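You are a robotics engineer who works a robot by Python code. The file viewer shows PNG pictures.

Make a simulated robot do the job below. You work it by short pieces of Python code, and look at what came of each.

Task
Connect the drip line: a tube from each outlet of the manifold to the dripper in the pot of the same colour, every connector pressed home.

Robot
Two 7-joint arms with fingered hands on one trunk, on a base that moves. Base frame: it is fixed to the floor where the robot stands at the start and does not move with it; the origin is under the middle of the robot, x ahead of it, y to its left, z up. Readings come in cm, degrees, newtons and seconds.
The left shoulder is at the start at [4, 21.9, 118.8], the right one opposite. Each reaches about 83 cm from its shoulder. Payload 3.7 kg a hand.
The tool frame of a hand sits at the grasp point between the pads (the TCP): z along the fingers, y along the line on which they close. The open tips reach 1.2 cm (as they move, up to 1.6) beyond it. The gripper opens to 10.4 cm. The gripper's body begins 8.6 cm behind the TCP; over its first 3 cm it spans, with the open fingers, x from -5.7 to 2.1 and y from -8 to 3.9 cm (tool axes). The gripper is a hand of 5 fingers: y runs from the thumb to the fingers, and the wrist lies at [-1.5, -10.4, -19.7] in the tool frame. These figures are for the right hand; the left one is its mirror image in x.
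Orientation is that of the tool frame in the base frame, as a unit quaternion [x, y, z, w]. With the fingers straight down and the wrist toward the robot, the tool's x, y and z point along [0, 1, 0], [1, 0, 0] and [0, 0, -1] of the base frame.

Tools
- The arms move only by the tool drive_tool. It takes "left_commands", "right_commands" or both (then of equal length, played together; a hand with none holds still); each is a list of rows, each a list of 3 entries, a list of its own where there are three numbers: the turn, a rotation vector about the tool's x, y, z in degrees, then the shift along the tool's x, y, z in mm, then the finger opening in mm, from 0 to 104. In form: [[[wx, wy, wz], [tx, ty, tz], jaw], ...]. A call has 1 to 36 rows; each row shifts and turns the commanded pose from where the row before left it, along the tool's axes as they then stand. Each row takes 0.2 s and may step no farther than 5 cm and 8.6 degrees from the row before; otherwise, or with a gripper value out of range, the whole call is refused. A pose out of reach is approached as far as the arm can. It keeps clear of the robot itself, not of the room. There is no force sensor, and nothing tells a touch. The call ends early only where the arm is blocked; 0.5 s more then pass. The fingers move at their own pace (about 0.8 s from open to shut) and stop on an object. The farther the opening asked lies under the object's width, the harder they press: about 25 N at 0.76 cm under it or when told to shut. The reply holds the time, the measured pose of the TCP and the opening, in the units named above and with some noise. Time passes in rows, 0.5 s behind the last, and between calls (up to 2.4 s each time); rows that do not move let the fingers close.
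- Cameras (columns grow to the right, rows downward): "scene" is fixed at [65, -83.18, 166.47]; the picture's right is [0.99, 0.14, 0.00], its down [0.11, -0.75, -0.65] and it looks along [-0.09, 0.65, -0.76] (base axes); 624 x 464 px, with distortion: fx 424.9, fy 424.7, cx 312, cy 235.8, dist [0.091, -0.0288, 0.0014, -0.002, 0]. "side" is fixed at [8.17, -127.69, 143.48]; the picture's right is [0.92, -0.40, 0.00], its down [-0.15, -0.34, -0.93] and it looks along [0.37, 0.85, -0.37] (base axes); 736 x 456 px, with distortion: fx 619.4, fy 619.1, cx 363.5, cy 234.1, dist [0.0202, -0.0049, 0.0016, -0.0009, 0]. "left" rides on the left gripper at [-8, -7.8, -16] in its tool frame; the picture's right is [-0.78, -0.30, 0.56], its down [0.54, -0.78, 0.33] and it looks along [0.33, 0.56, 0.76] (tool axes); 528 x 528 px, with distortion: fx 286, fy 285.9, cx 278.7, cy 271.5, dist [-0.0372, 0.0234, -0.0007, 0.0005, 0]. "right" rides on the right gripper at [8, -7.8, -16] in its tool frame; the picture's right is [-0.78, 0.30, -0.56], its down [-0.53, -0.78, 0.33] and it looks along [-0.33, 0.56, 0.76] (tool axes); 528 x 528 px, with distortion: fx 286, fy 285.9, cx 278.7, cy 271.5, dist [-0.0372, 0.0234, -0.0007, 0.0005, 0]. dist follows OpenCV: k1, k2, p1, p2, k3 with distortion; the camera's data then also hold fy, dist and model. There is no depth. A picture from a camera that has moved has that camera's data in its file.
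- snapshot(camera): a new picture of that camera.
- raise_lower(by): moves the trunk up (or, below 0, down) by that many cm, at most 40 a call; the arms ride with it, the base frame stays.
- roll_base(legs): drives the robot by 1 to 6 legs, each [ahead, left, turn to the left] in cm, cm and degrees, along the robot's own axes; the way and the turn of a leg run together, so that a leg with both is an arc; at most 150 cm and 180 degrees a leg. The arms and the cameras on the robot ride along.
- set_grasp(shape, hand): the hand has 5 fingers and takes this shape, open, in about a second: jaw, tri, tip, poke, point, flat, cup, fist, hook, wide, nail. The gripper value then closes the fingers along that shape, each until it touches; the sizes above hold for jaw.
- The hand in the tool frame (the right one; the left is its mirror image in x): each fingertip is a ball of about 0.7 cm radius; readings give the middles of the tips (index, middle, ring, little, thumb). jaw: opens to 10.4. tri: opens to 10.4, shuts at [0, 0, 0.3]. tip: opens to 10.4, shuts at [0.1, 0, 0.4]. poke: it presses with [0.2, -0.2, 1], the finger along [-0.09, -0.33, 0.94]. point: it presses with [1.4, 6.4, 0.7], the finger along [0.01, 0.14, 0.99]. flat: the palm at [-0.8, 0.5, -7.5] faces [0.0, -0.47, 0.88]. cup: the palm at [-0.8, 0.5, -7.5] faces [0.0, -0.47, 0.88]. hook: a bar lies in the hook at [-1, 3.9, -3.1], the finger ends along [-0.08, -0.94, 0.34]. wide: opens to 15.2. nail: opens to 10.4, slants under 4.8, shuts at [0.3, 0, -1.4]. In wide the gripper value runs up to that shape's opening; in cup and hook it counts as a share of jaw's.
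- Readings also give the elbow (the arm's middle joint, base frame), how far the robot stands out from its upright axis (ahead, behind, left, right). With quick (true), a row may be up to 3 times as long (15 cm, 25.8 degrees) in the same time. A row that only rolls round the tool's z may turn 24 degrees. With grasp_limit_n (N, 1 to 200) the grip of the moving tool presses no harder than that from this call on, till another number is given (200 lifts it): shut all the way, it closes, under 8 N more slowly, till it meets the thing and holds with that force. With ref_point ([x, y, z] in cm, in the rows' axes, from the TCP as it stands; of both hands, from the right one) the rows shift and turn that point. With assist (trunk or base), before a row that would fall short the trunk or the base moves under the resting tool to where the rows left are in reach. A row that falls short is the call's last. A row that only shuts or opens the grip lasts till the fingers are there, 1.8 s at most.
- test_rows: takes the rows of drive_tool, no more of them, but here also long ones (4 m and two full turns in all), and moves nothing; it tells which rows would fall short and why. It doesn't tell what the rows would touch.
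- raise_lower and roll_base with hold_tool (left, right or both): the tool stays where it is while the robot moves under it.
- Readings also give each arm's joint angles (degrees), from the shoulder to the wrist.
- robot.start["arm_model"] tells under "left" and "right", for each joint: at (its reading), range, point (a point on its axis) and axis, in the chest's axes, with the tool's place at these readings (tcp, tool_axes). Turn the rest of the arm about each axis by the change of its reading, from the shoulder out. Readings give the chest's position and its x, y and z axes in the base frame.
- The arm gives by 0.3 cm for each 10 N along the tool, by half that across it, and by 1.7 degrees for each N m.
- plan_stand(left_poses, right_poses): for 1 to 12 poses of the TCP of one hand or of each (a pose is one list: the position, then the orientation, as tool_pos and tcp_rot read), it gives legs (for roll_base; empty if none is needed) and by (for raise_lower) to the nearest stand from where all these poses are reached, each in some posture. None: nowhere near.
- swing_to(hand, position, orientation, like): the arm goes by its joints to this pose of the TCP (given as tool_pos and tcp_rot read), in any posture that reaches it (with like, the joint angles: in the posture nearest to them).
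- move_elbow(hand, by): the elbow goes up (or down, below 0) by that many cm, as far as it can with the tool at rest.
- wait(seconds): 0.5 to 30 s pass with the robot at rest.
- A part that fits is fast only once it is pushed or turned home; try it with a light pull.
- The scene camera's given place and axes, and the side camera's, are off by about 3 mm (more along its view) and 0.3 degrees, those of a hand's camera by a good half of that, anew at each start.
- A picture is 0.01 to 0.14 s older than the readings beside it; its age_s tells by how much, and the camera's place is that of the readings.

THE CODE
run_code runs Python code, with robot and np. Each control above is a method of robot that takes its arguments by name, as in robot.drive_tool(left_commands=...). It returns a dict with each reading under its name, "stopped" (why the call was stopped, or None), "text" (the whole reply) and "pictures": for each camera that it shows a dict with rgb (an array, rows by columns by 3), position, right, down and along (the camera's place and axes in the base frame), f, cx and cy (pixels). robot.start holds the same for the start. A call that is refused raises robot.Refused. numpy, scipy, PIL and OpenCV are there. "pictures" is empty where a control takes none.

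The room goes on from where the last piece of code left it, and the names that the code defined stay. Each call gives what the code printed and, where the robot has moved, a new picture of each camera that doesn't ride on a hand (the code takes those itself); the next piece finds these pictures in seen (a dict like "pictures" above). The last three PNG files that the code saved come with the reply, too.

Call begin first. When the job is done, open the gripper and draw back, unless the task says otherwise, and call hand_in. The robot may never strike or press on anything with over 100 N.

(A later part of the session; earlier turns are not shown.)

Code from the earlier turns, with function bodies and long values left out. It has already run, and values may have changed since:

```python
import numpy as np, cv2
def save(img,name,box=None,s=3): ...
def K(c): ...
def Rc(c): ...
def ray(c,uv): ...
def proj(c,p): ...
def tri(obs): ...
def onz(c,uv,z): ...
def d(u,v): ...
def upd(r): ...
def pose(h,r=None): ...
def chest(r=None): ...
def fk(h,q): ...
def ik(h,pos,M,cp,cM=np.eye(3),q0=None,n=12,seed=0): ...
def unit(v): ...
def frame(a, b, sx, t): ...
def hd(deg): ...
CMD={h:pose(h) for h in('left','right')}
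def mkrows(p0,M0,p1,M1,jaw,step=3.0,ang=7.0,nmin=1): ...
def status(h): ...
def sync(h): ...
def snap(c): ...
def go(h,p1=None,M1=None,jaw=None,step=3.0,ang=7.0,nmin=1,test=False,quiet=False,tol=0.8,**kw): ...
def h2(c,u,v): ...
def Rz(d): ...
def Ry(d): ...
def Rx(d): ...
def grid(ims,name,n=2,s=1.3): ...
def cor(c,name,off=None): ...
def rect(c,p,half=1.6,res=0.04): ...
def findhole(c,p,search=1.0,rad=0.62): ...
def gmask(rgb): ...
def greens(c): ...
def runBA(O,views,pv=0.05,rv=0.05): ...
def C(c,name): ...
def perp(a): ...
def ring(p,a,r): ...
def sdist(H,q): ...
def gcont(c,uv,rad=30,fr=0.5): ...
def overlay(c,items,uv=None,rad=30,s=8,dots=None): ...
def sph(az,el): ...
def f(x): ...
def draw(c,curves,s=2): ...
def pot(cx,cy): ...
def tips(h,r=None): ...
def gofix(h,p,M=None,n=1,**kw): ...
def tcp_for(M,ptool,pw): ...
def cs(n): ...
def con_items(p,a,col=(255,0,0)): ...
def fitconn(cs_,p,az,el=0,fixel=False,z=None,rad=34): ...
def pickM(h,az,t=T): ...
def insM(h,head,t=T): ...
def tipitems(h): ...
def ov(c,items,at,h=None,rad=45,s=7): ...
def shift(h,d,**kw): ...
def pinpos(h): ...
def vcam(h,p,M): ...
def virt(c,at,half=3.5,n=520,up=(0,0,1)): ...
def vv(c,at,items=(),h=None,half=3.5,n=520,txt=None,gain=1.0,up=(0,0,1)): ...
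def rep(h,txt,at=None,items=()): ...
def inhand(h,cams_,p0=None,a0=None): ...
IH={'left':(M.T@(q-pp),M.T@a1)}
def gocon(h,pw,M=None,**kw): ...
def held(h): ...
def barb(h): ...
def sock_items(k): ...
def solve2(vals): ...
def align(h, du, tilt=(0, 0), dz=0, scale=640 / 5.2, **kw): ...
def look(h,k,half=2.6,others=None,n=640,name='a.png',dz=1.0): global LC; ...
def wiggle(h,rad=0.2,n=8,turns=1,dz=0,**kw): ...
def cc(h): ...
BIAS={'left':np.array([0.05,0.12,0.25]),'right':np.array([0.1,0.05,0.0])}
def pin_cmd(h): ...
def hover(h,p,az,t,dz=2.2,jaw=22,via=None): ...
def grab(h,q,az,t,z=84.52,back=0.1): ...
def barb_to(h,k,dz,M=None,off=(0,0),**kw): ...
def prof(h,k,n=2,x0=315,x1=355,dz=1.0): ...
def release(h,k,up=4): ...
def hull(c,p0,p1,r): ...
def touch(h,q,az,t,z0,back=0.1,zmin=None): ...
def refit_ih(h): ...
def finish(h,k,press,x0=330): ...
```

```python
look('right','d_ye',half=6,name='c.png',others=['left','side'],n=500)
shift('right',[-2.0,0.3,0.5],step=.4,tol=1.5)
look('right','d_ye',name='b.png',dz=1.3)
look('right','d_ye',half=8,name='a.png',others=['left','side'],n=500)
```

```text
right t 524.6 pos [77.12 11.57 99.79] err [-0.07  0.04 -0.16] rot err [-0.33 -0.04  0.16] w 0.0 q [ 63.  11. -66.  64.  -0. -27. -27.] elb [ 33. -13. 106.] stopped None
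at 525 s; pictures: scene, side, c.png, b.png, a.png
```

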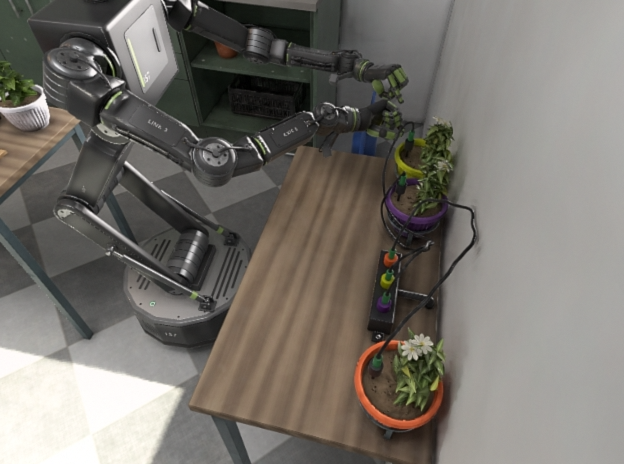

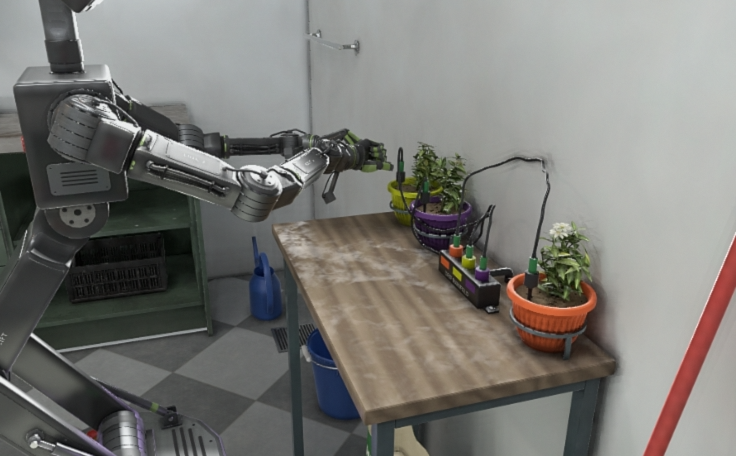

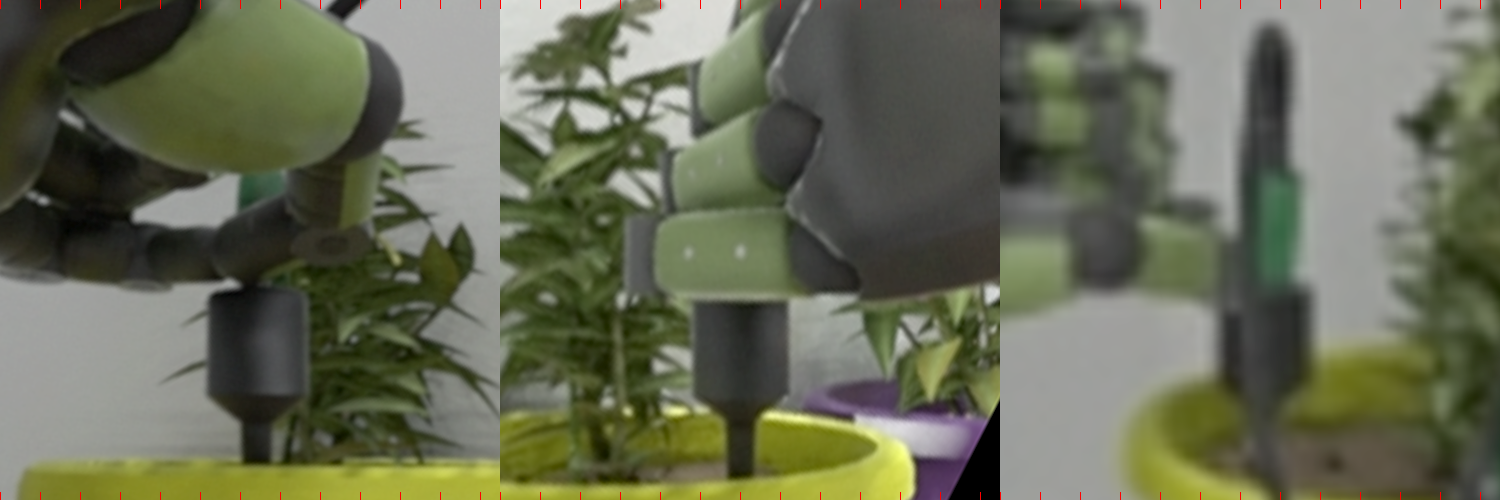

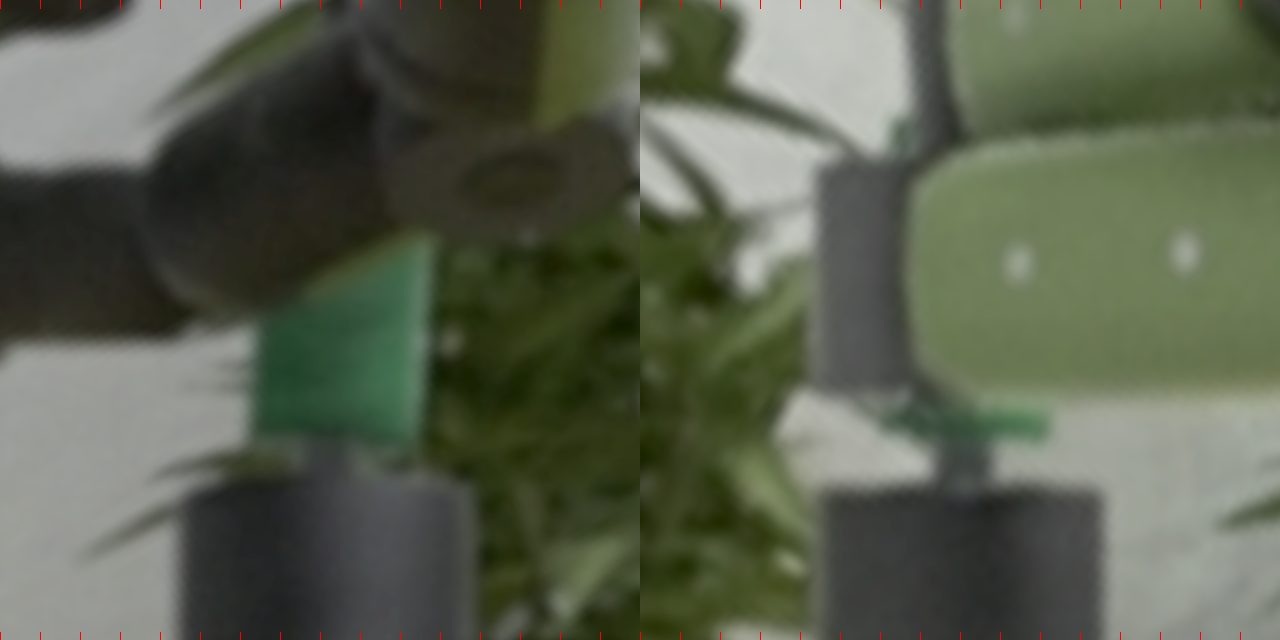

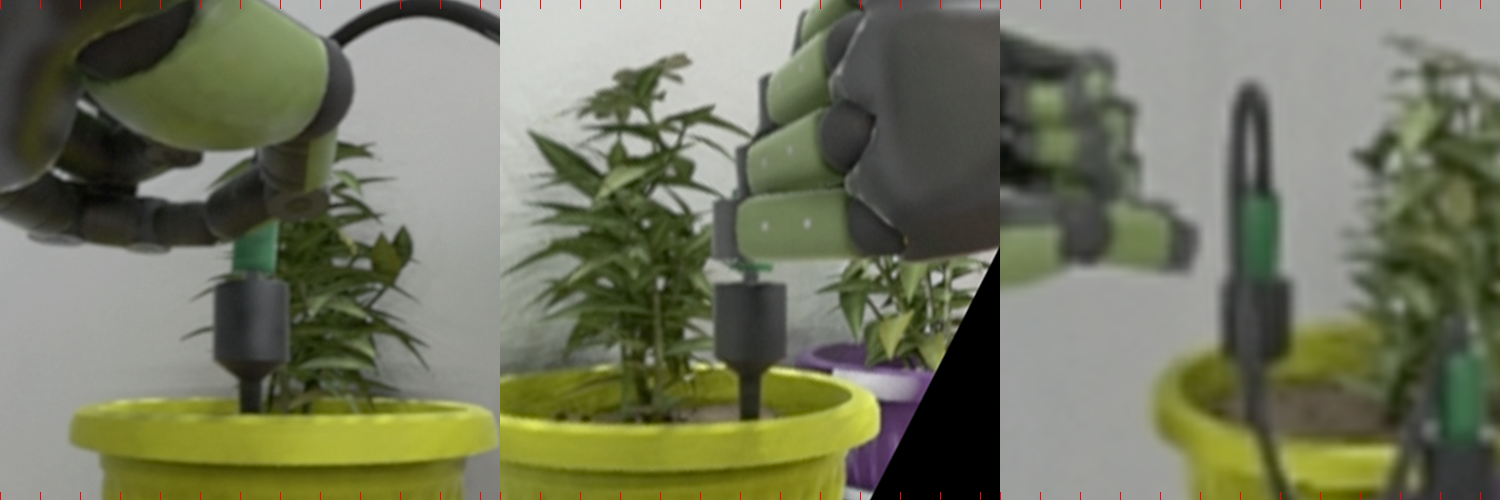

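```python
print(IH['right'],BIAS['right'],CMD['right'])
M=CMD['right'][1]
go('right',np.array([76.7,11.9,100.4]),M,step=.5)
go('right',jaw=26,nmin=4)
look('right','d_ye',name='a.png',dz=1.3)
```

```text
(array([ 0.35, -0.08, -1.45]), array([0.99, 0.  , 0.17])) [0.05 0.12 0.  ] (array([77.19, 11.53, 99.95]), array([[-0.19,  0.26,  0.95],
       [-0.02,  0.96, -0.27],
       [-0.98, -0.08, -0.18]]))
right t 525.5 pos [ 76.7   12.17 100.3 ] err [ 0.    0.27 -0.1 ] rot err [-0.33 -0.04  0.16] w 0.0 q [ 63.  11. -66.  65.  -0. -28. -27.] elb [ 34. -13. 106.] stopped None
right t 527.1 pos [ 76.72  12.13 100.31] err [ 0.02  0.23 -0.09] rot err [-0.33 -0.04  0.16] w 2.59 q [ 63.  11. -66.  65.  -0. -28. -27.] elb [ 34. -13. 106.] stopped None
at 527 s; pictures: scene, side, a.png
```

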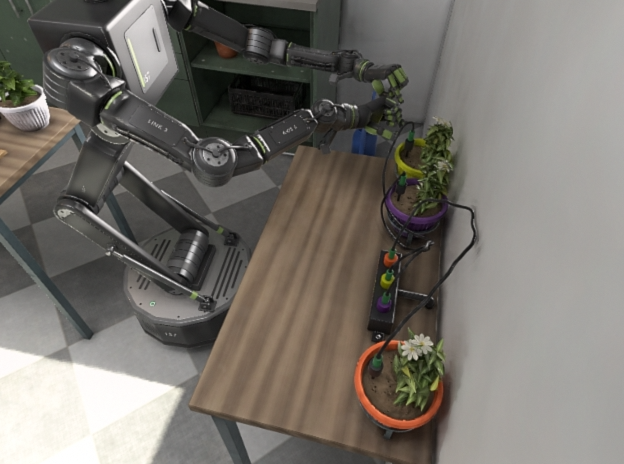

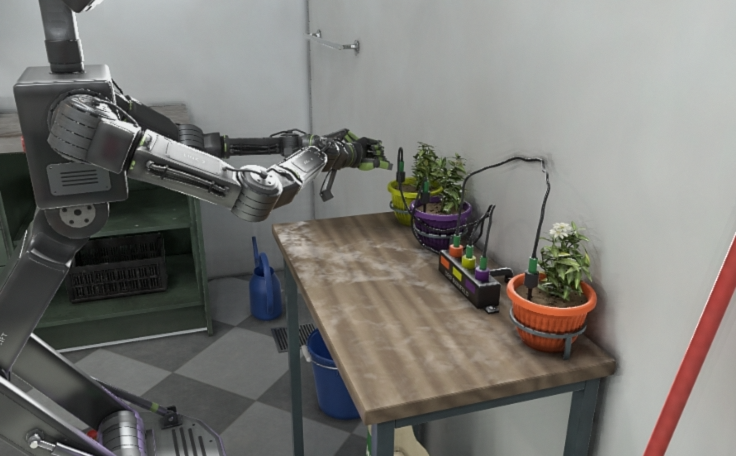

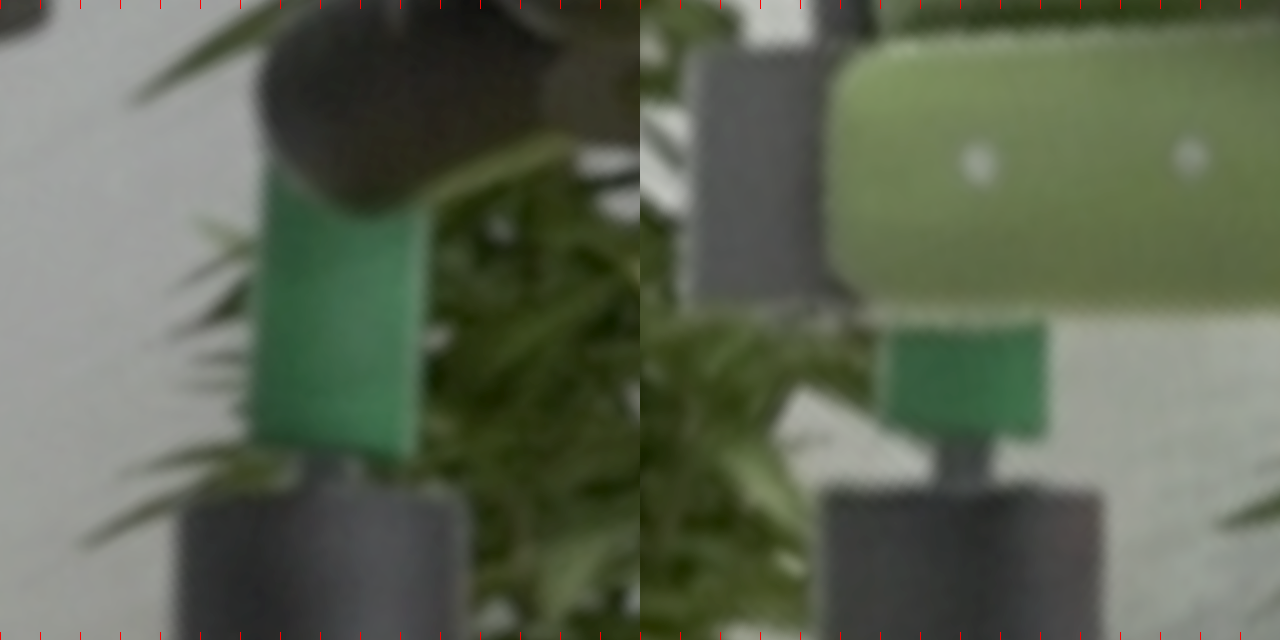

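```python
go('right',np.array([79.65,11.2,100.3]),M,step=.6)
look('right','d_ye',name='a.png',dz=1.3,others=['left','side'],half=3.2,n=500)
print(robot.test_rows(right_commands=[[[0,0,0],[0,0,0],26.]])['text'])
```

```text
right t 528.8 pos [ 79.71  11.38 100.19] err [ 0.06  0.18 -0.11] rot err [-0.33 -0.04  0.16] w 2.59 q [ 66.   8. -67.  54.   3. -21. -29.] elb [ 34. -11. 107.] stopped None
every row is in reach
right fingertips at the last pose, as now bent (base frame): [[78.7, 13.7, 100.1], [75.2, 12.3, 102.0], [74.7, 12.2, 103.7], [74.2, 12.3, 105.0], [77.6, 9.8, 100.4]]
at 529 s; pictures: scene, side, a.png
```

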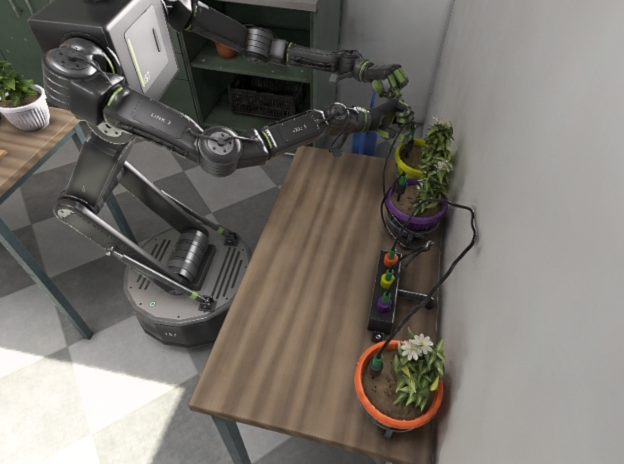

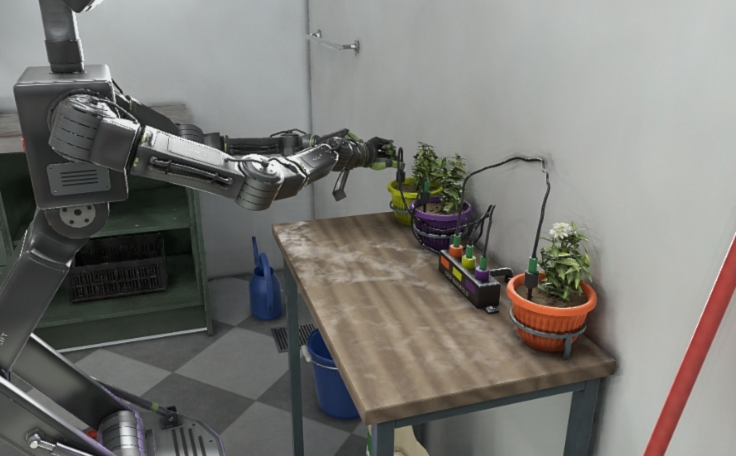

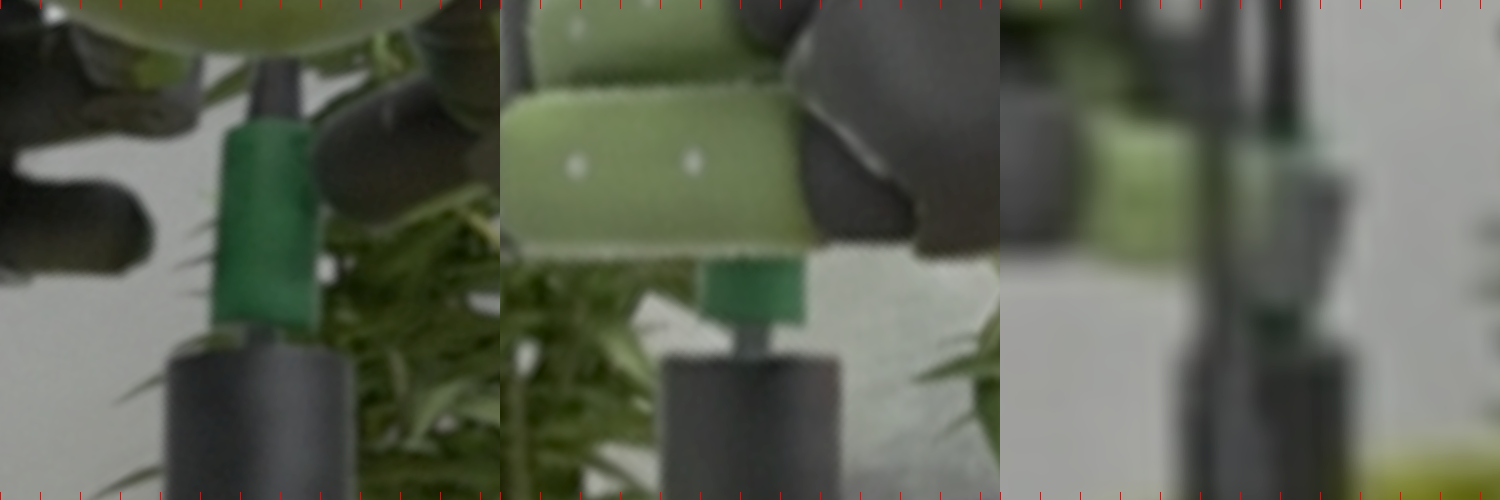

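```python
go('right',np.array([80.0,10.85,100.25]),M,step=.3)
look('right','d_ye',name='b.png',dz=1.3)
go('right',jaw=0,nmin=6,grasp_limit_n=22)
look('right','d_ye',name='a.png',dz=1.3)
print(robot.test_rows(right_commands=[[[0,0,0],[0,0,0],0.]])['text'])
```

```text
right t 529.4 pos [ 79.91  10.96 100.22] err [-0.09  0.11 -0.03] rot err [-0.33 -0.04  0.16] w 2.59 q [ 67.   8. -68.  53.   3. -20. -29.] elb [ 35. -11. 107.] stopped None
right t 531.8 pos [ 79.9   10.97 100.25] err [-0.1   0.12  0.  ] rot err [-0.24 -0.05  0.24] w 0.81 q [ 67.   8. -68.  53.   3. -20. -29.] elb [ 35. -11. 107.] stopped None
every row is in reach
right fingertips at the last pose, as now bent (base frame): [[78.8, 12.3, 100.0], [74.5, 12.3, 102.0], [74.1, 12.2, 103.8], [73.9, 12.4, 105.1], [78.0, 10.2, 100.3]]
at 532 s; pictures: scene, side, b.png, a.png
```

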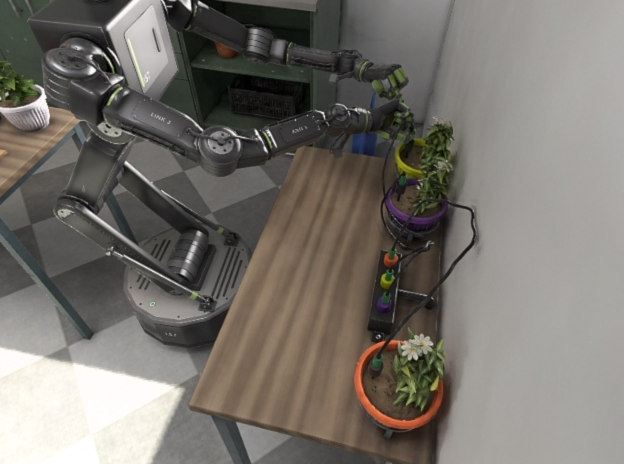

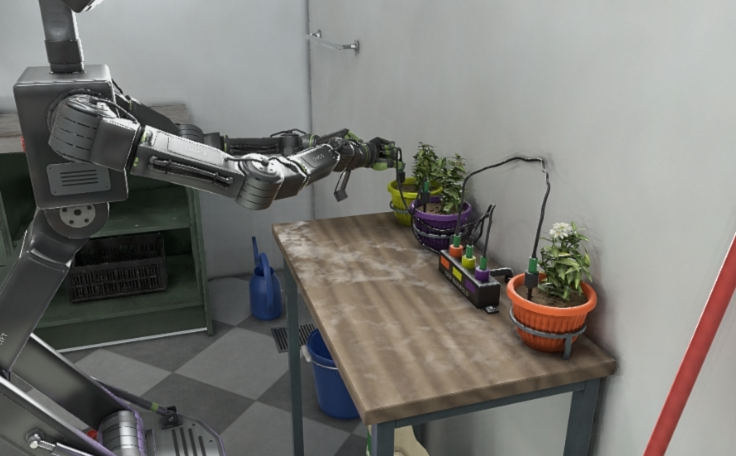

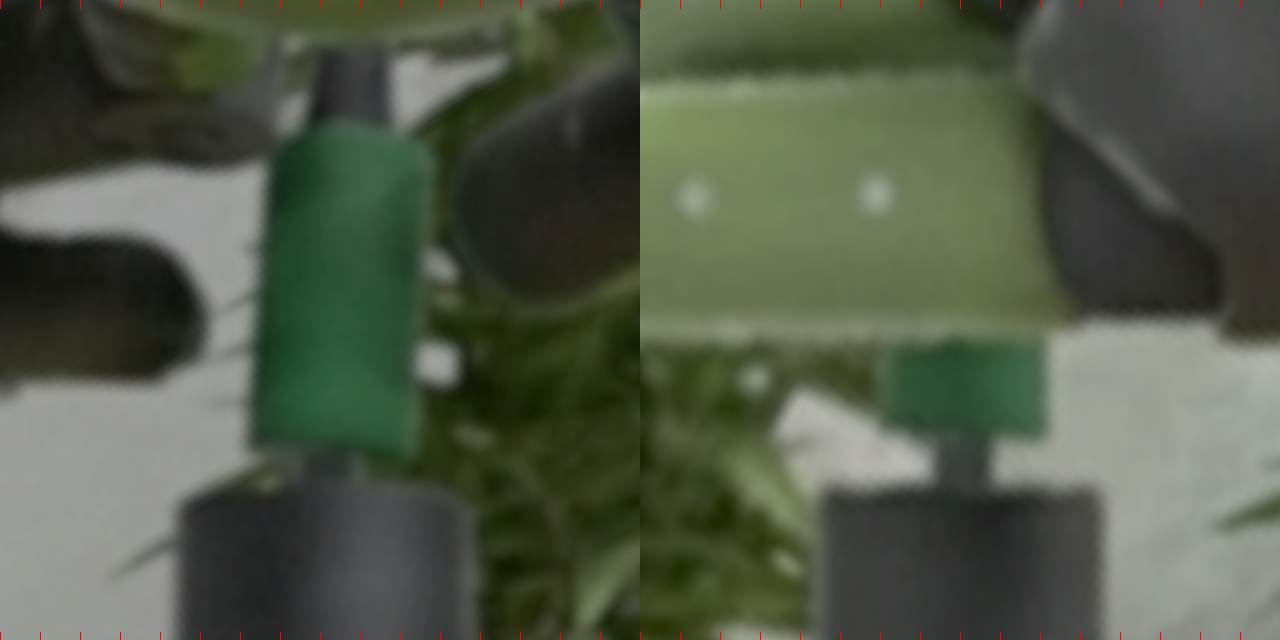

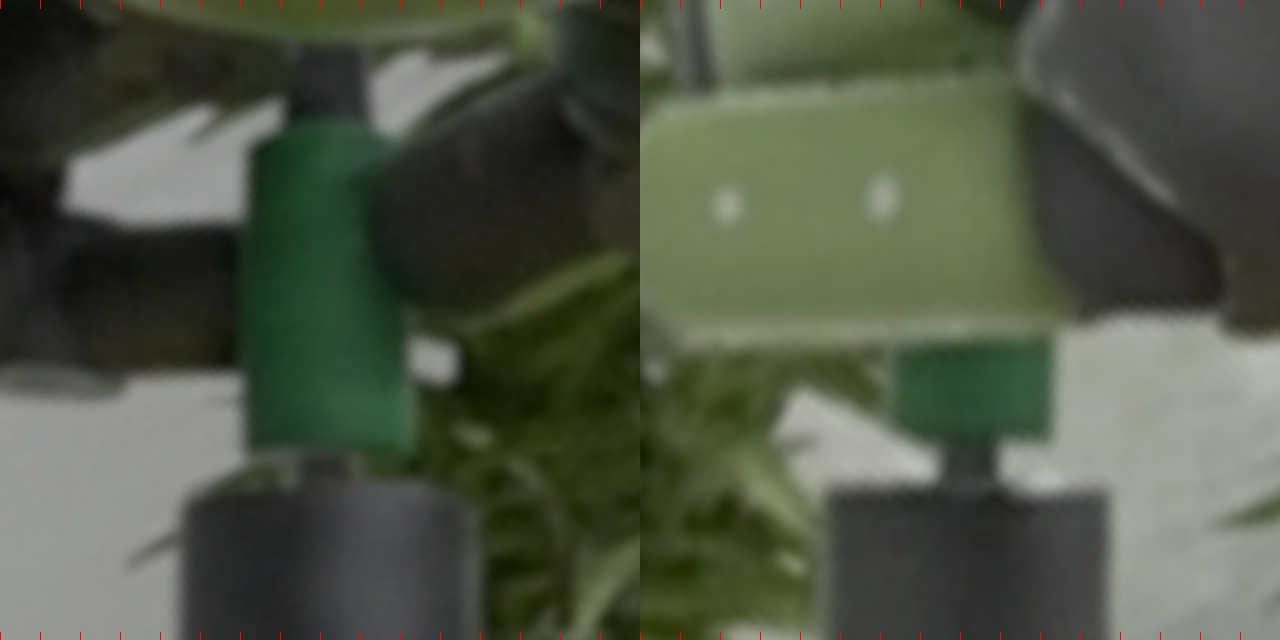

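```python
wiggle('right',0.15,dz=-0.55,turns=2)
look('right','d_ye',name='b.png')
prof('right','d_ye',x0=290,x1=330)
wiggle('right',0.15,dz=-0.3,turns=2)
look('right','d_ye')
prof('right','d_ye',x0=290,x1=330)
```

```text
right t 535.8 pos [ 80.02  11.14 100.08] err [0.02 0.29 0.38] rot err [-0.05  0.    0.39] w 0.8 q [ 66.   8. -67.  52.   3. -20. -29.] elb [ 35. -11. 107.] stopped None
top 125 bot 454 len 329
right t 540.0 pos [79.92 11.06 99.76] err [-0.08  0.21  0.36] rot err [-0.07 -0.16  0.39] w 0.74 q [ 66.   8. -67.  52.   3. -19. -29.] elb [ 35. -11. 107.] stopped None
top 152 bot 480 len 328
at 540 s; pictures: scene, side, b.png, a.png
```

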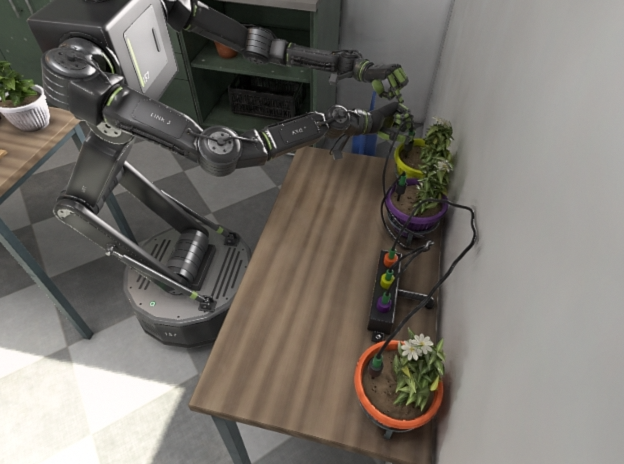

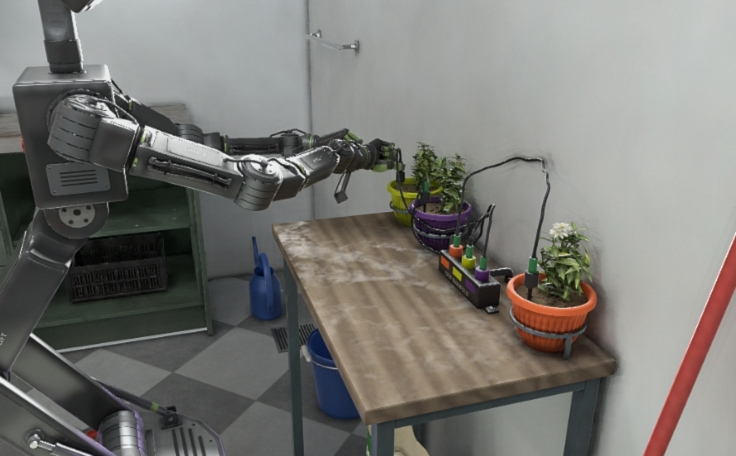

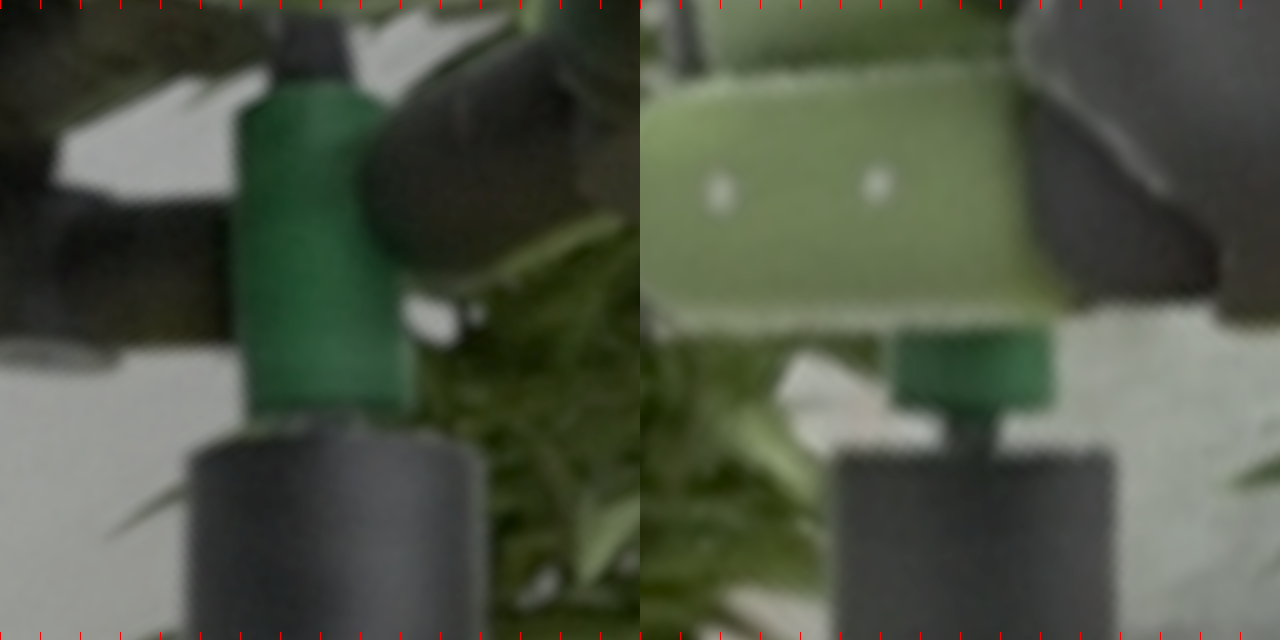

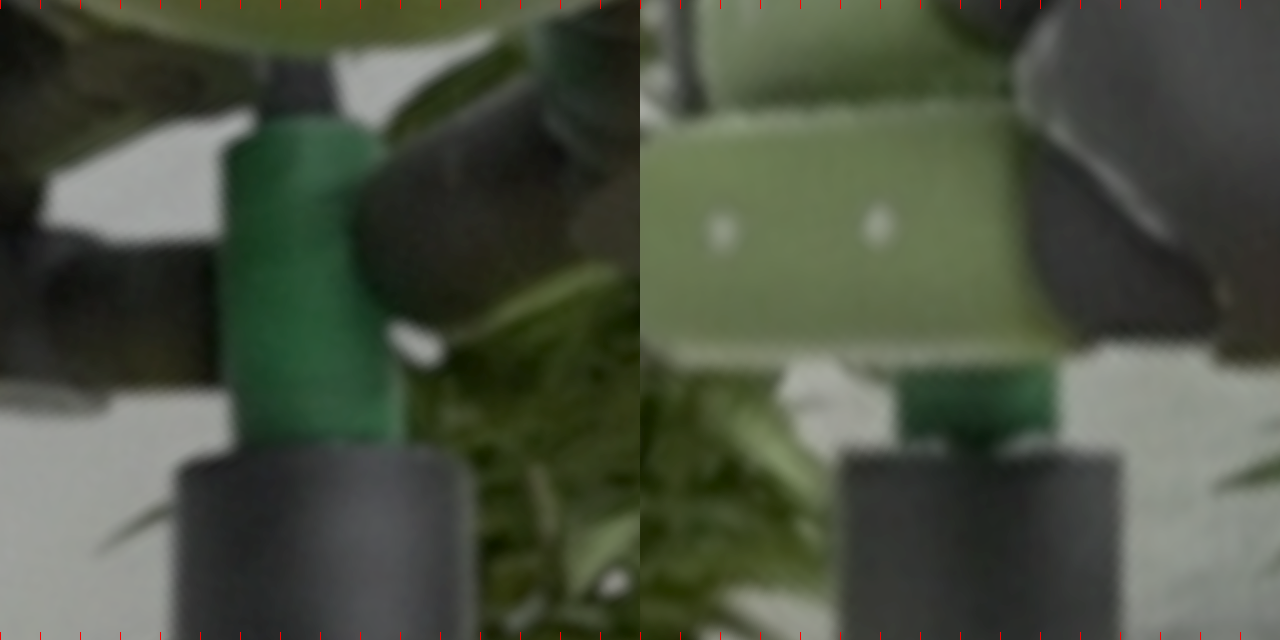

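```python
shift('right',[0.1,-0.03,0],step=.2,tol=1.5)
wiggle('right',0.15,dz=-0.3,turns=2)
look('right','d_ye')
prof('right','d_ye',x0=290,x1=330)
```

```text
right t 540.4 pos [79.95 11.05 99.76] err [-0.15  0.23  0.36] rot err [-0.07 -0.16  0.39] w 0.75 q [ 66.   7. -67.  52.   3. -19. -29.] elb [ 35. -11. 107.] stopped None
right t 544.1 pos [80.01 11.08 99.67] err [-0.09  0.26  0.57] rot err [-0.09 -0.23  0.39] w 0.75 q [ 66.   7. -67.  51.   2. -18. -29.] elb [ 35. -10. 107.] stopped None
top 192 bot 499 len 307
at 544 s; pictures: scene, side, a.png
```

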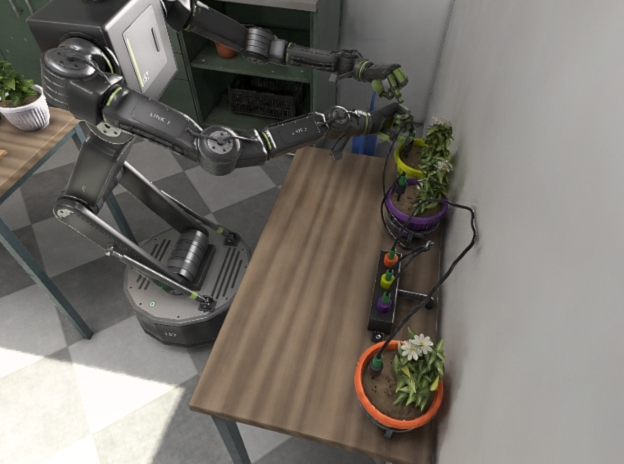

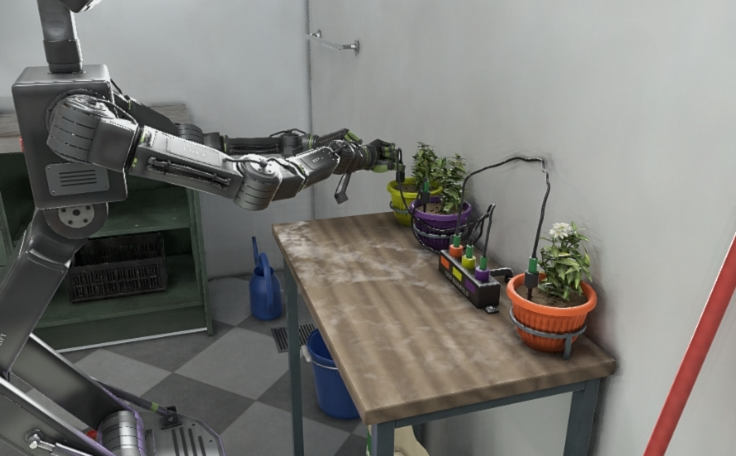

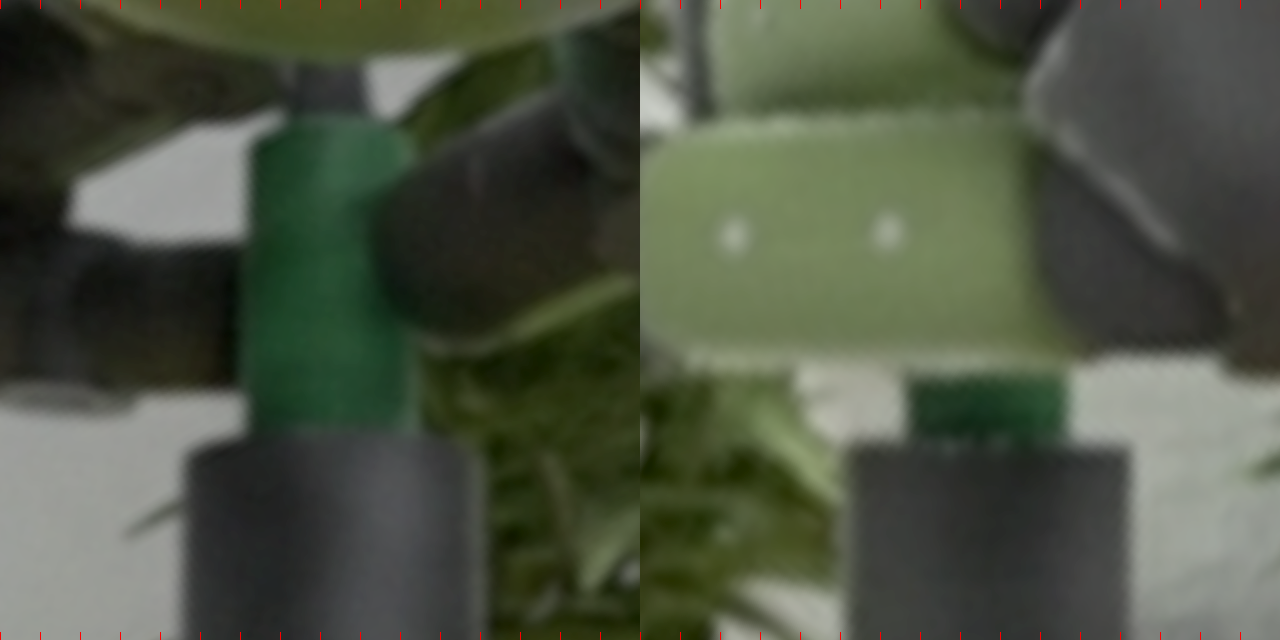

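```python
wiggle('right',0.12,dz=-0.22,turns=2)
look('right','d_ye')
prof('right','d_ye',x0=290,x1=330)
```

```text
right t 547.7 pos [80.12 11.15 99.59] err [0.02 0.33 0.71] rot err [-0.01 -0.32  0.47] w 0.77 q [ 66.   7. -67.  50.   2. -18. -29.] elb [ 35. -10. 107.] stopped None
top 201 bot 520 len 319
at 548 s; pictures: scene, side, a.png
```

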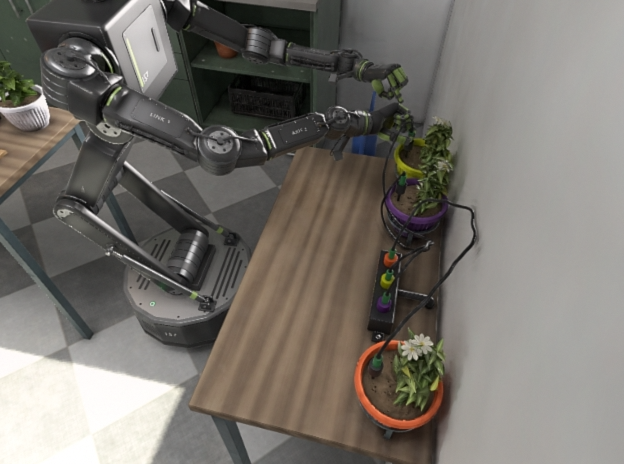

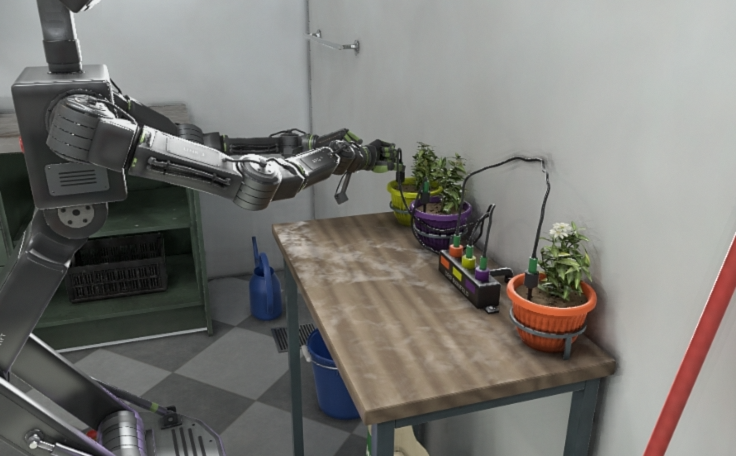

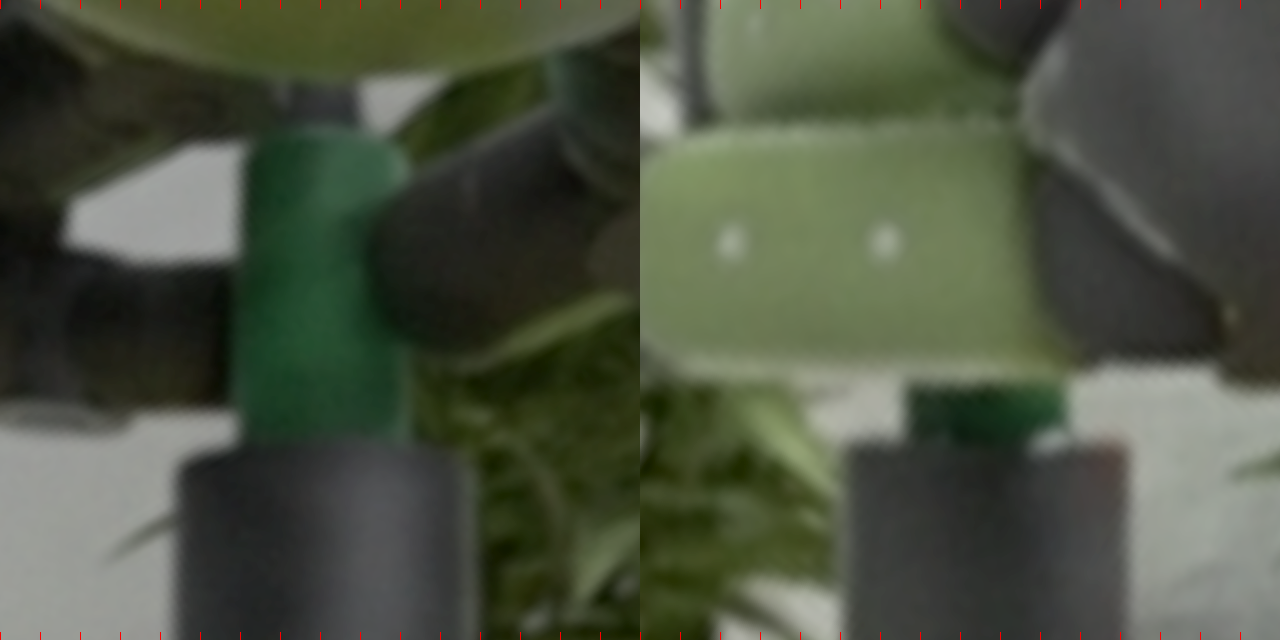

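```python
shift('right',[0.15,0.03,0],step=.2,tol=1.5)
wiggle('right',0.12,dz=-0.05,turns=2)
look('right','d_ye',name='b.png')
prof('right','d_ye',x0=290,x1=330)
finish('right','d_ye',0.72,290)
```

```text
right t 548.2 pos [80.15 11.17 99.58] err [-0.1   0.32  0.7 ] rot err [ 0.07 -0.25  0.37] w 0.77 q [ 66.   7. -67.  50.   2. -18. -29.] elb [ 35. -11. 107.] stopped None
right t 551.9 pos [80.07 11.25 99.55] err [-0.18  0.4   0.72] rot err [-0.01 -0.32  0.47] w 0.77 q [ 66.   7. -67.  50.   2. -18. -29.] elb [ 35. -10. 107.] stopped None
top 207 bot 525 len 318
right t 553.3 pos [80.06 11.05 99.79] err [-0.19  0.2  -0.06] rot err [-0.31 -0.04  0.32] w 0.76 q [ 66.   7. -67.  51.   3. -19. -29.] elb [ 35. -11. 107.] stopped None
top 115 bot 419 len 304
right t 554.6 pos [80.19 11.15 99.57] err [-0.06  0.3   0.62] rot err [-0.02 -0.33  0.31] w 0.7 q [ 66.   7. -66.  50.   2. -18. -29.] elb [ 35. -10. 107.] stopped None
top 196 bot 515 len 319
right t 555.4 pos [80.2  11.05 99.63] err [-0.05  0.2   0.13] rot err [ 0.1  -0.09  0.37] w 0.73 q [ 66.   7. -67.  51.   3. -19. -29.] elb [ 35. -10. 107.] stopped None
at 555 s; pictures: scene, side, b.png, a.png
```

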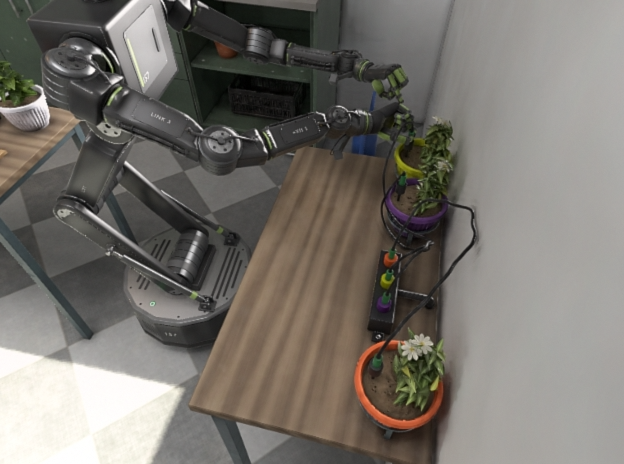

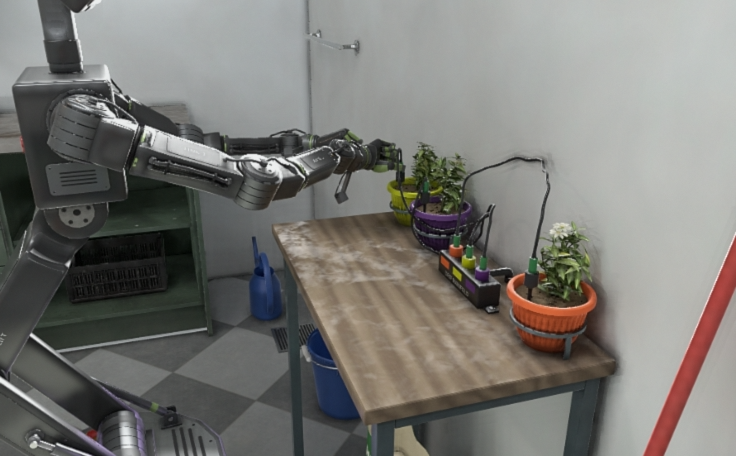

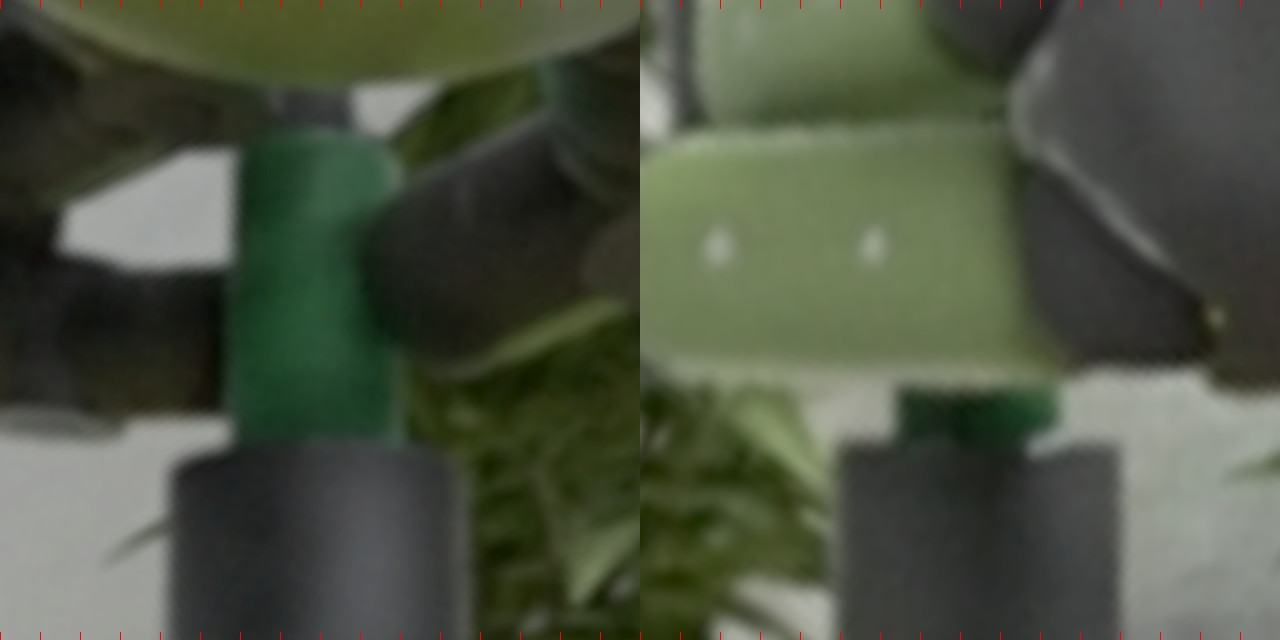

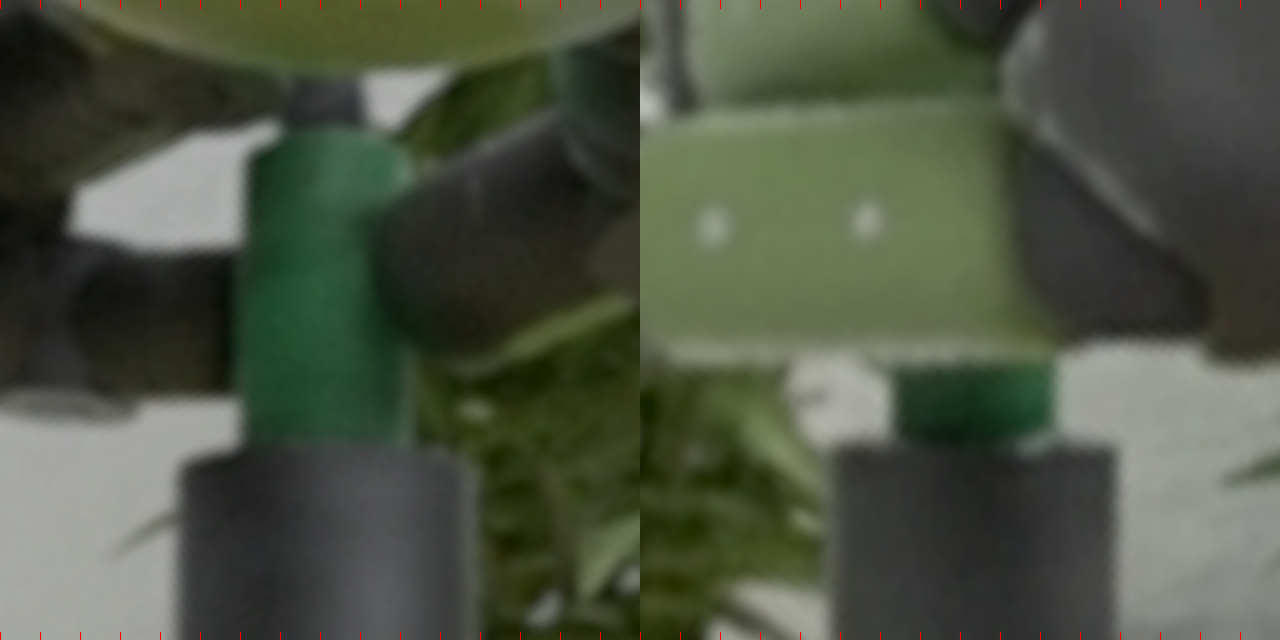

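```python
shift('right',[0,0,0.6],step=.2)
look('right','d_ye',name='b.png')
shift('right',[0,0,-1.15],step=.2,tol=1.3)
shift('right',[0,0,0.65],step=.2)
look('right','d_ye',name='a.png')
```

```text
right t 557.1 pos [80.18 11.   99.87] err [-0.07  0.15 -0.23] rot err [-0.34 -0.13  0.18] w 0.65 q [ 66.   8. -67.  52.   3. -20. -29.] elb [ 35. -11. 107.] stopped None
right t 558.5 pos [79.86 11.03 99.72] err [-0.39  0.18  0.77] rot err [-0.2  -0.47  0.33] w 0.73 q [ 66.   7. -66.  52.   2. -19. -29.] elb [ 35. -10. 107.] stopped None
right t 559.4 pos [80.   11.18 99.62] err [-0.25  0.33  0.02] rot err [-0.08 -0.07  0.22] w 0.73 q [ 66.   8. -67.  52.   3. -20. -29.] elb [ 35. -11. 107.] stopped None
at 559 s; pictures: scene, side, b.png, a.png
```

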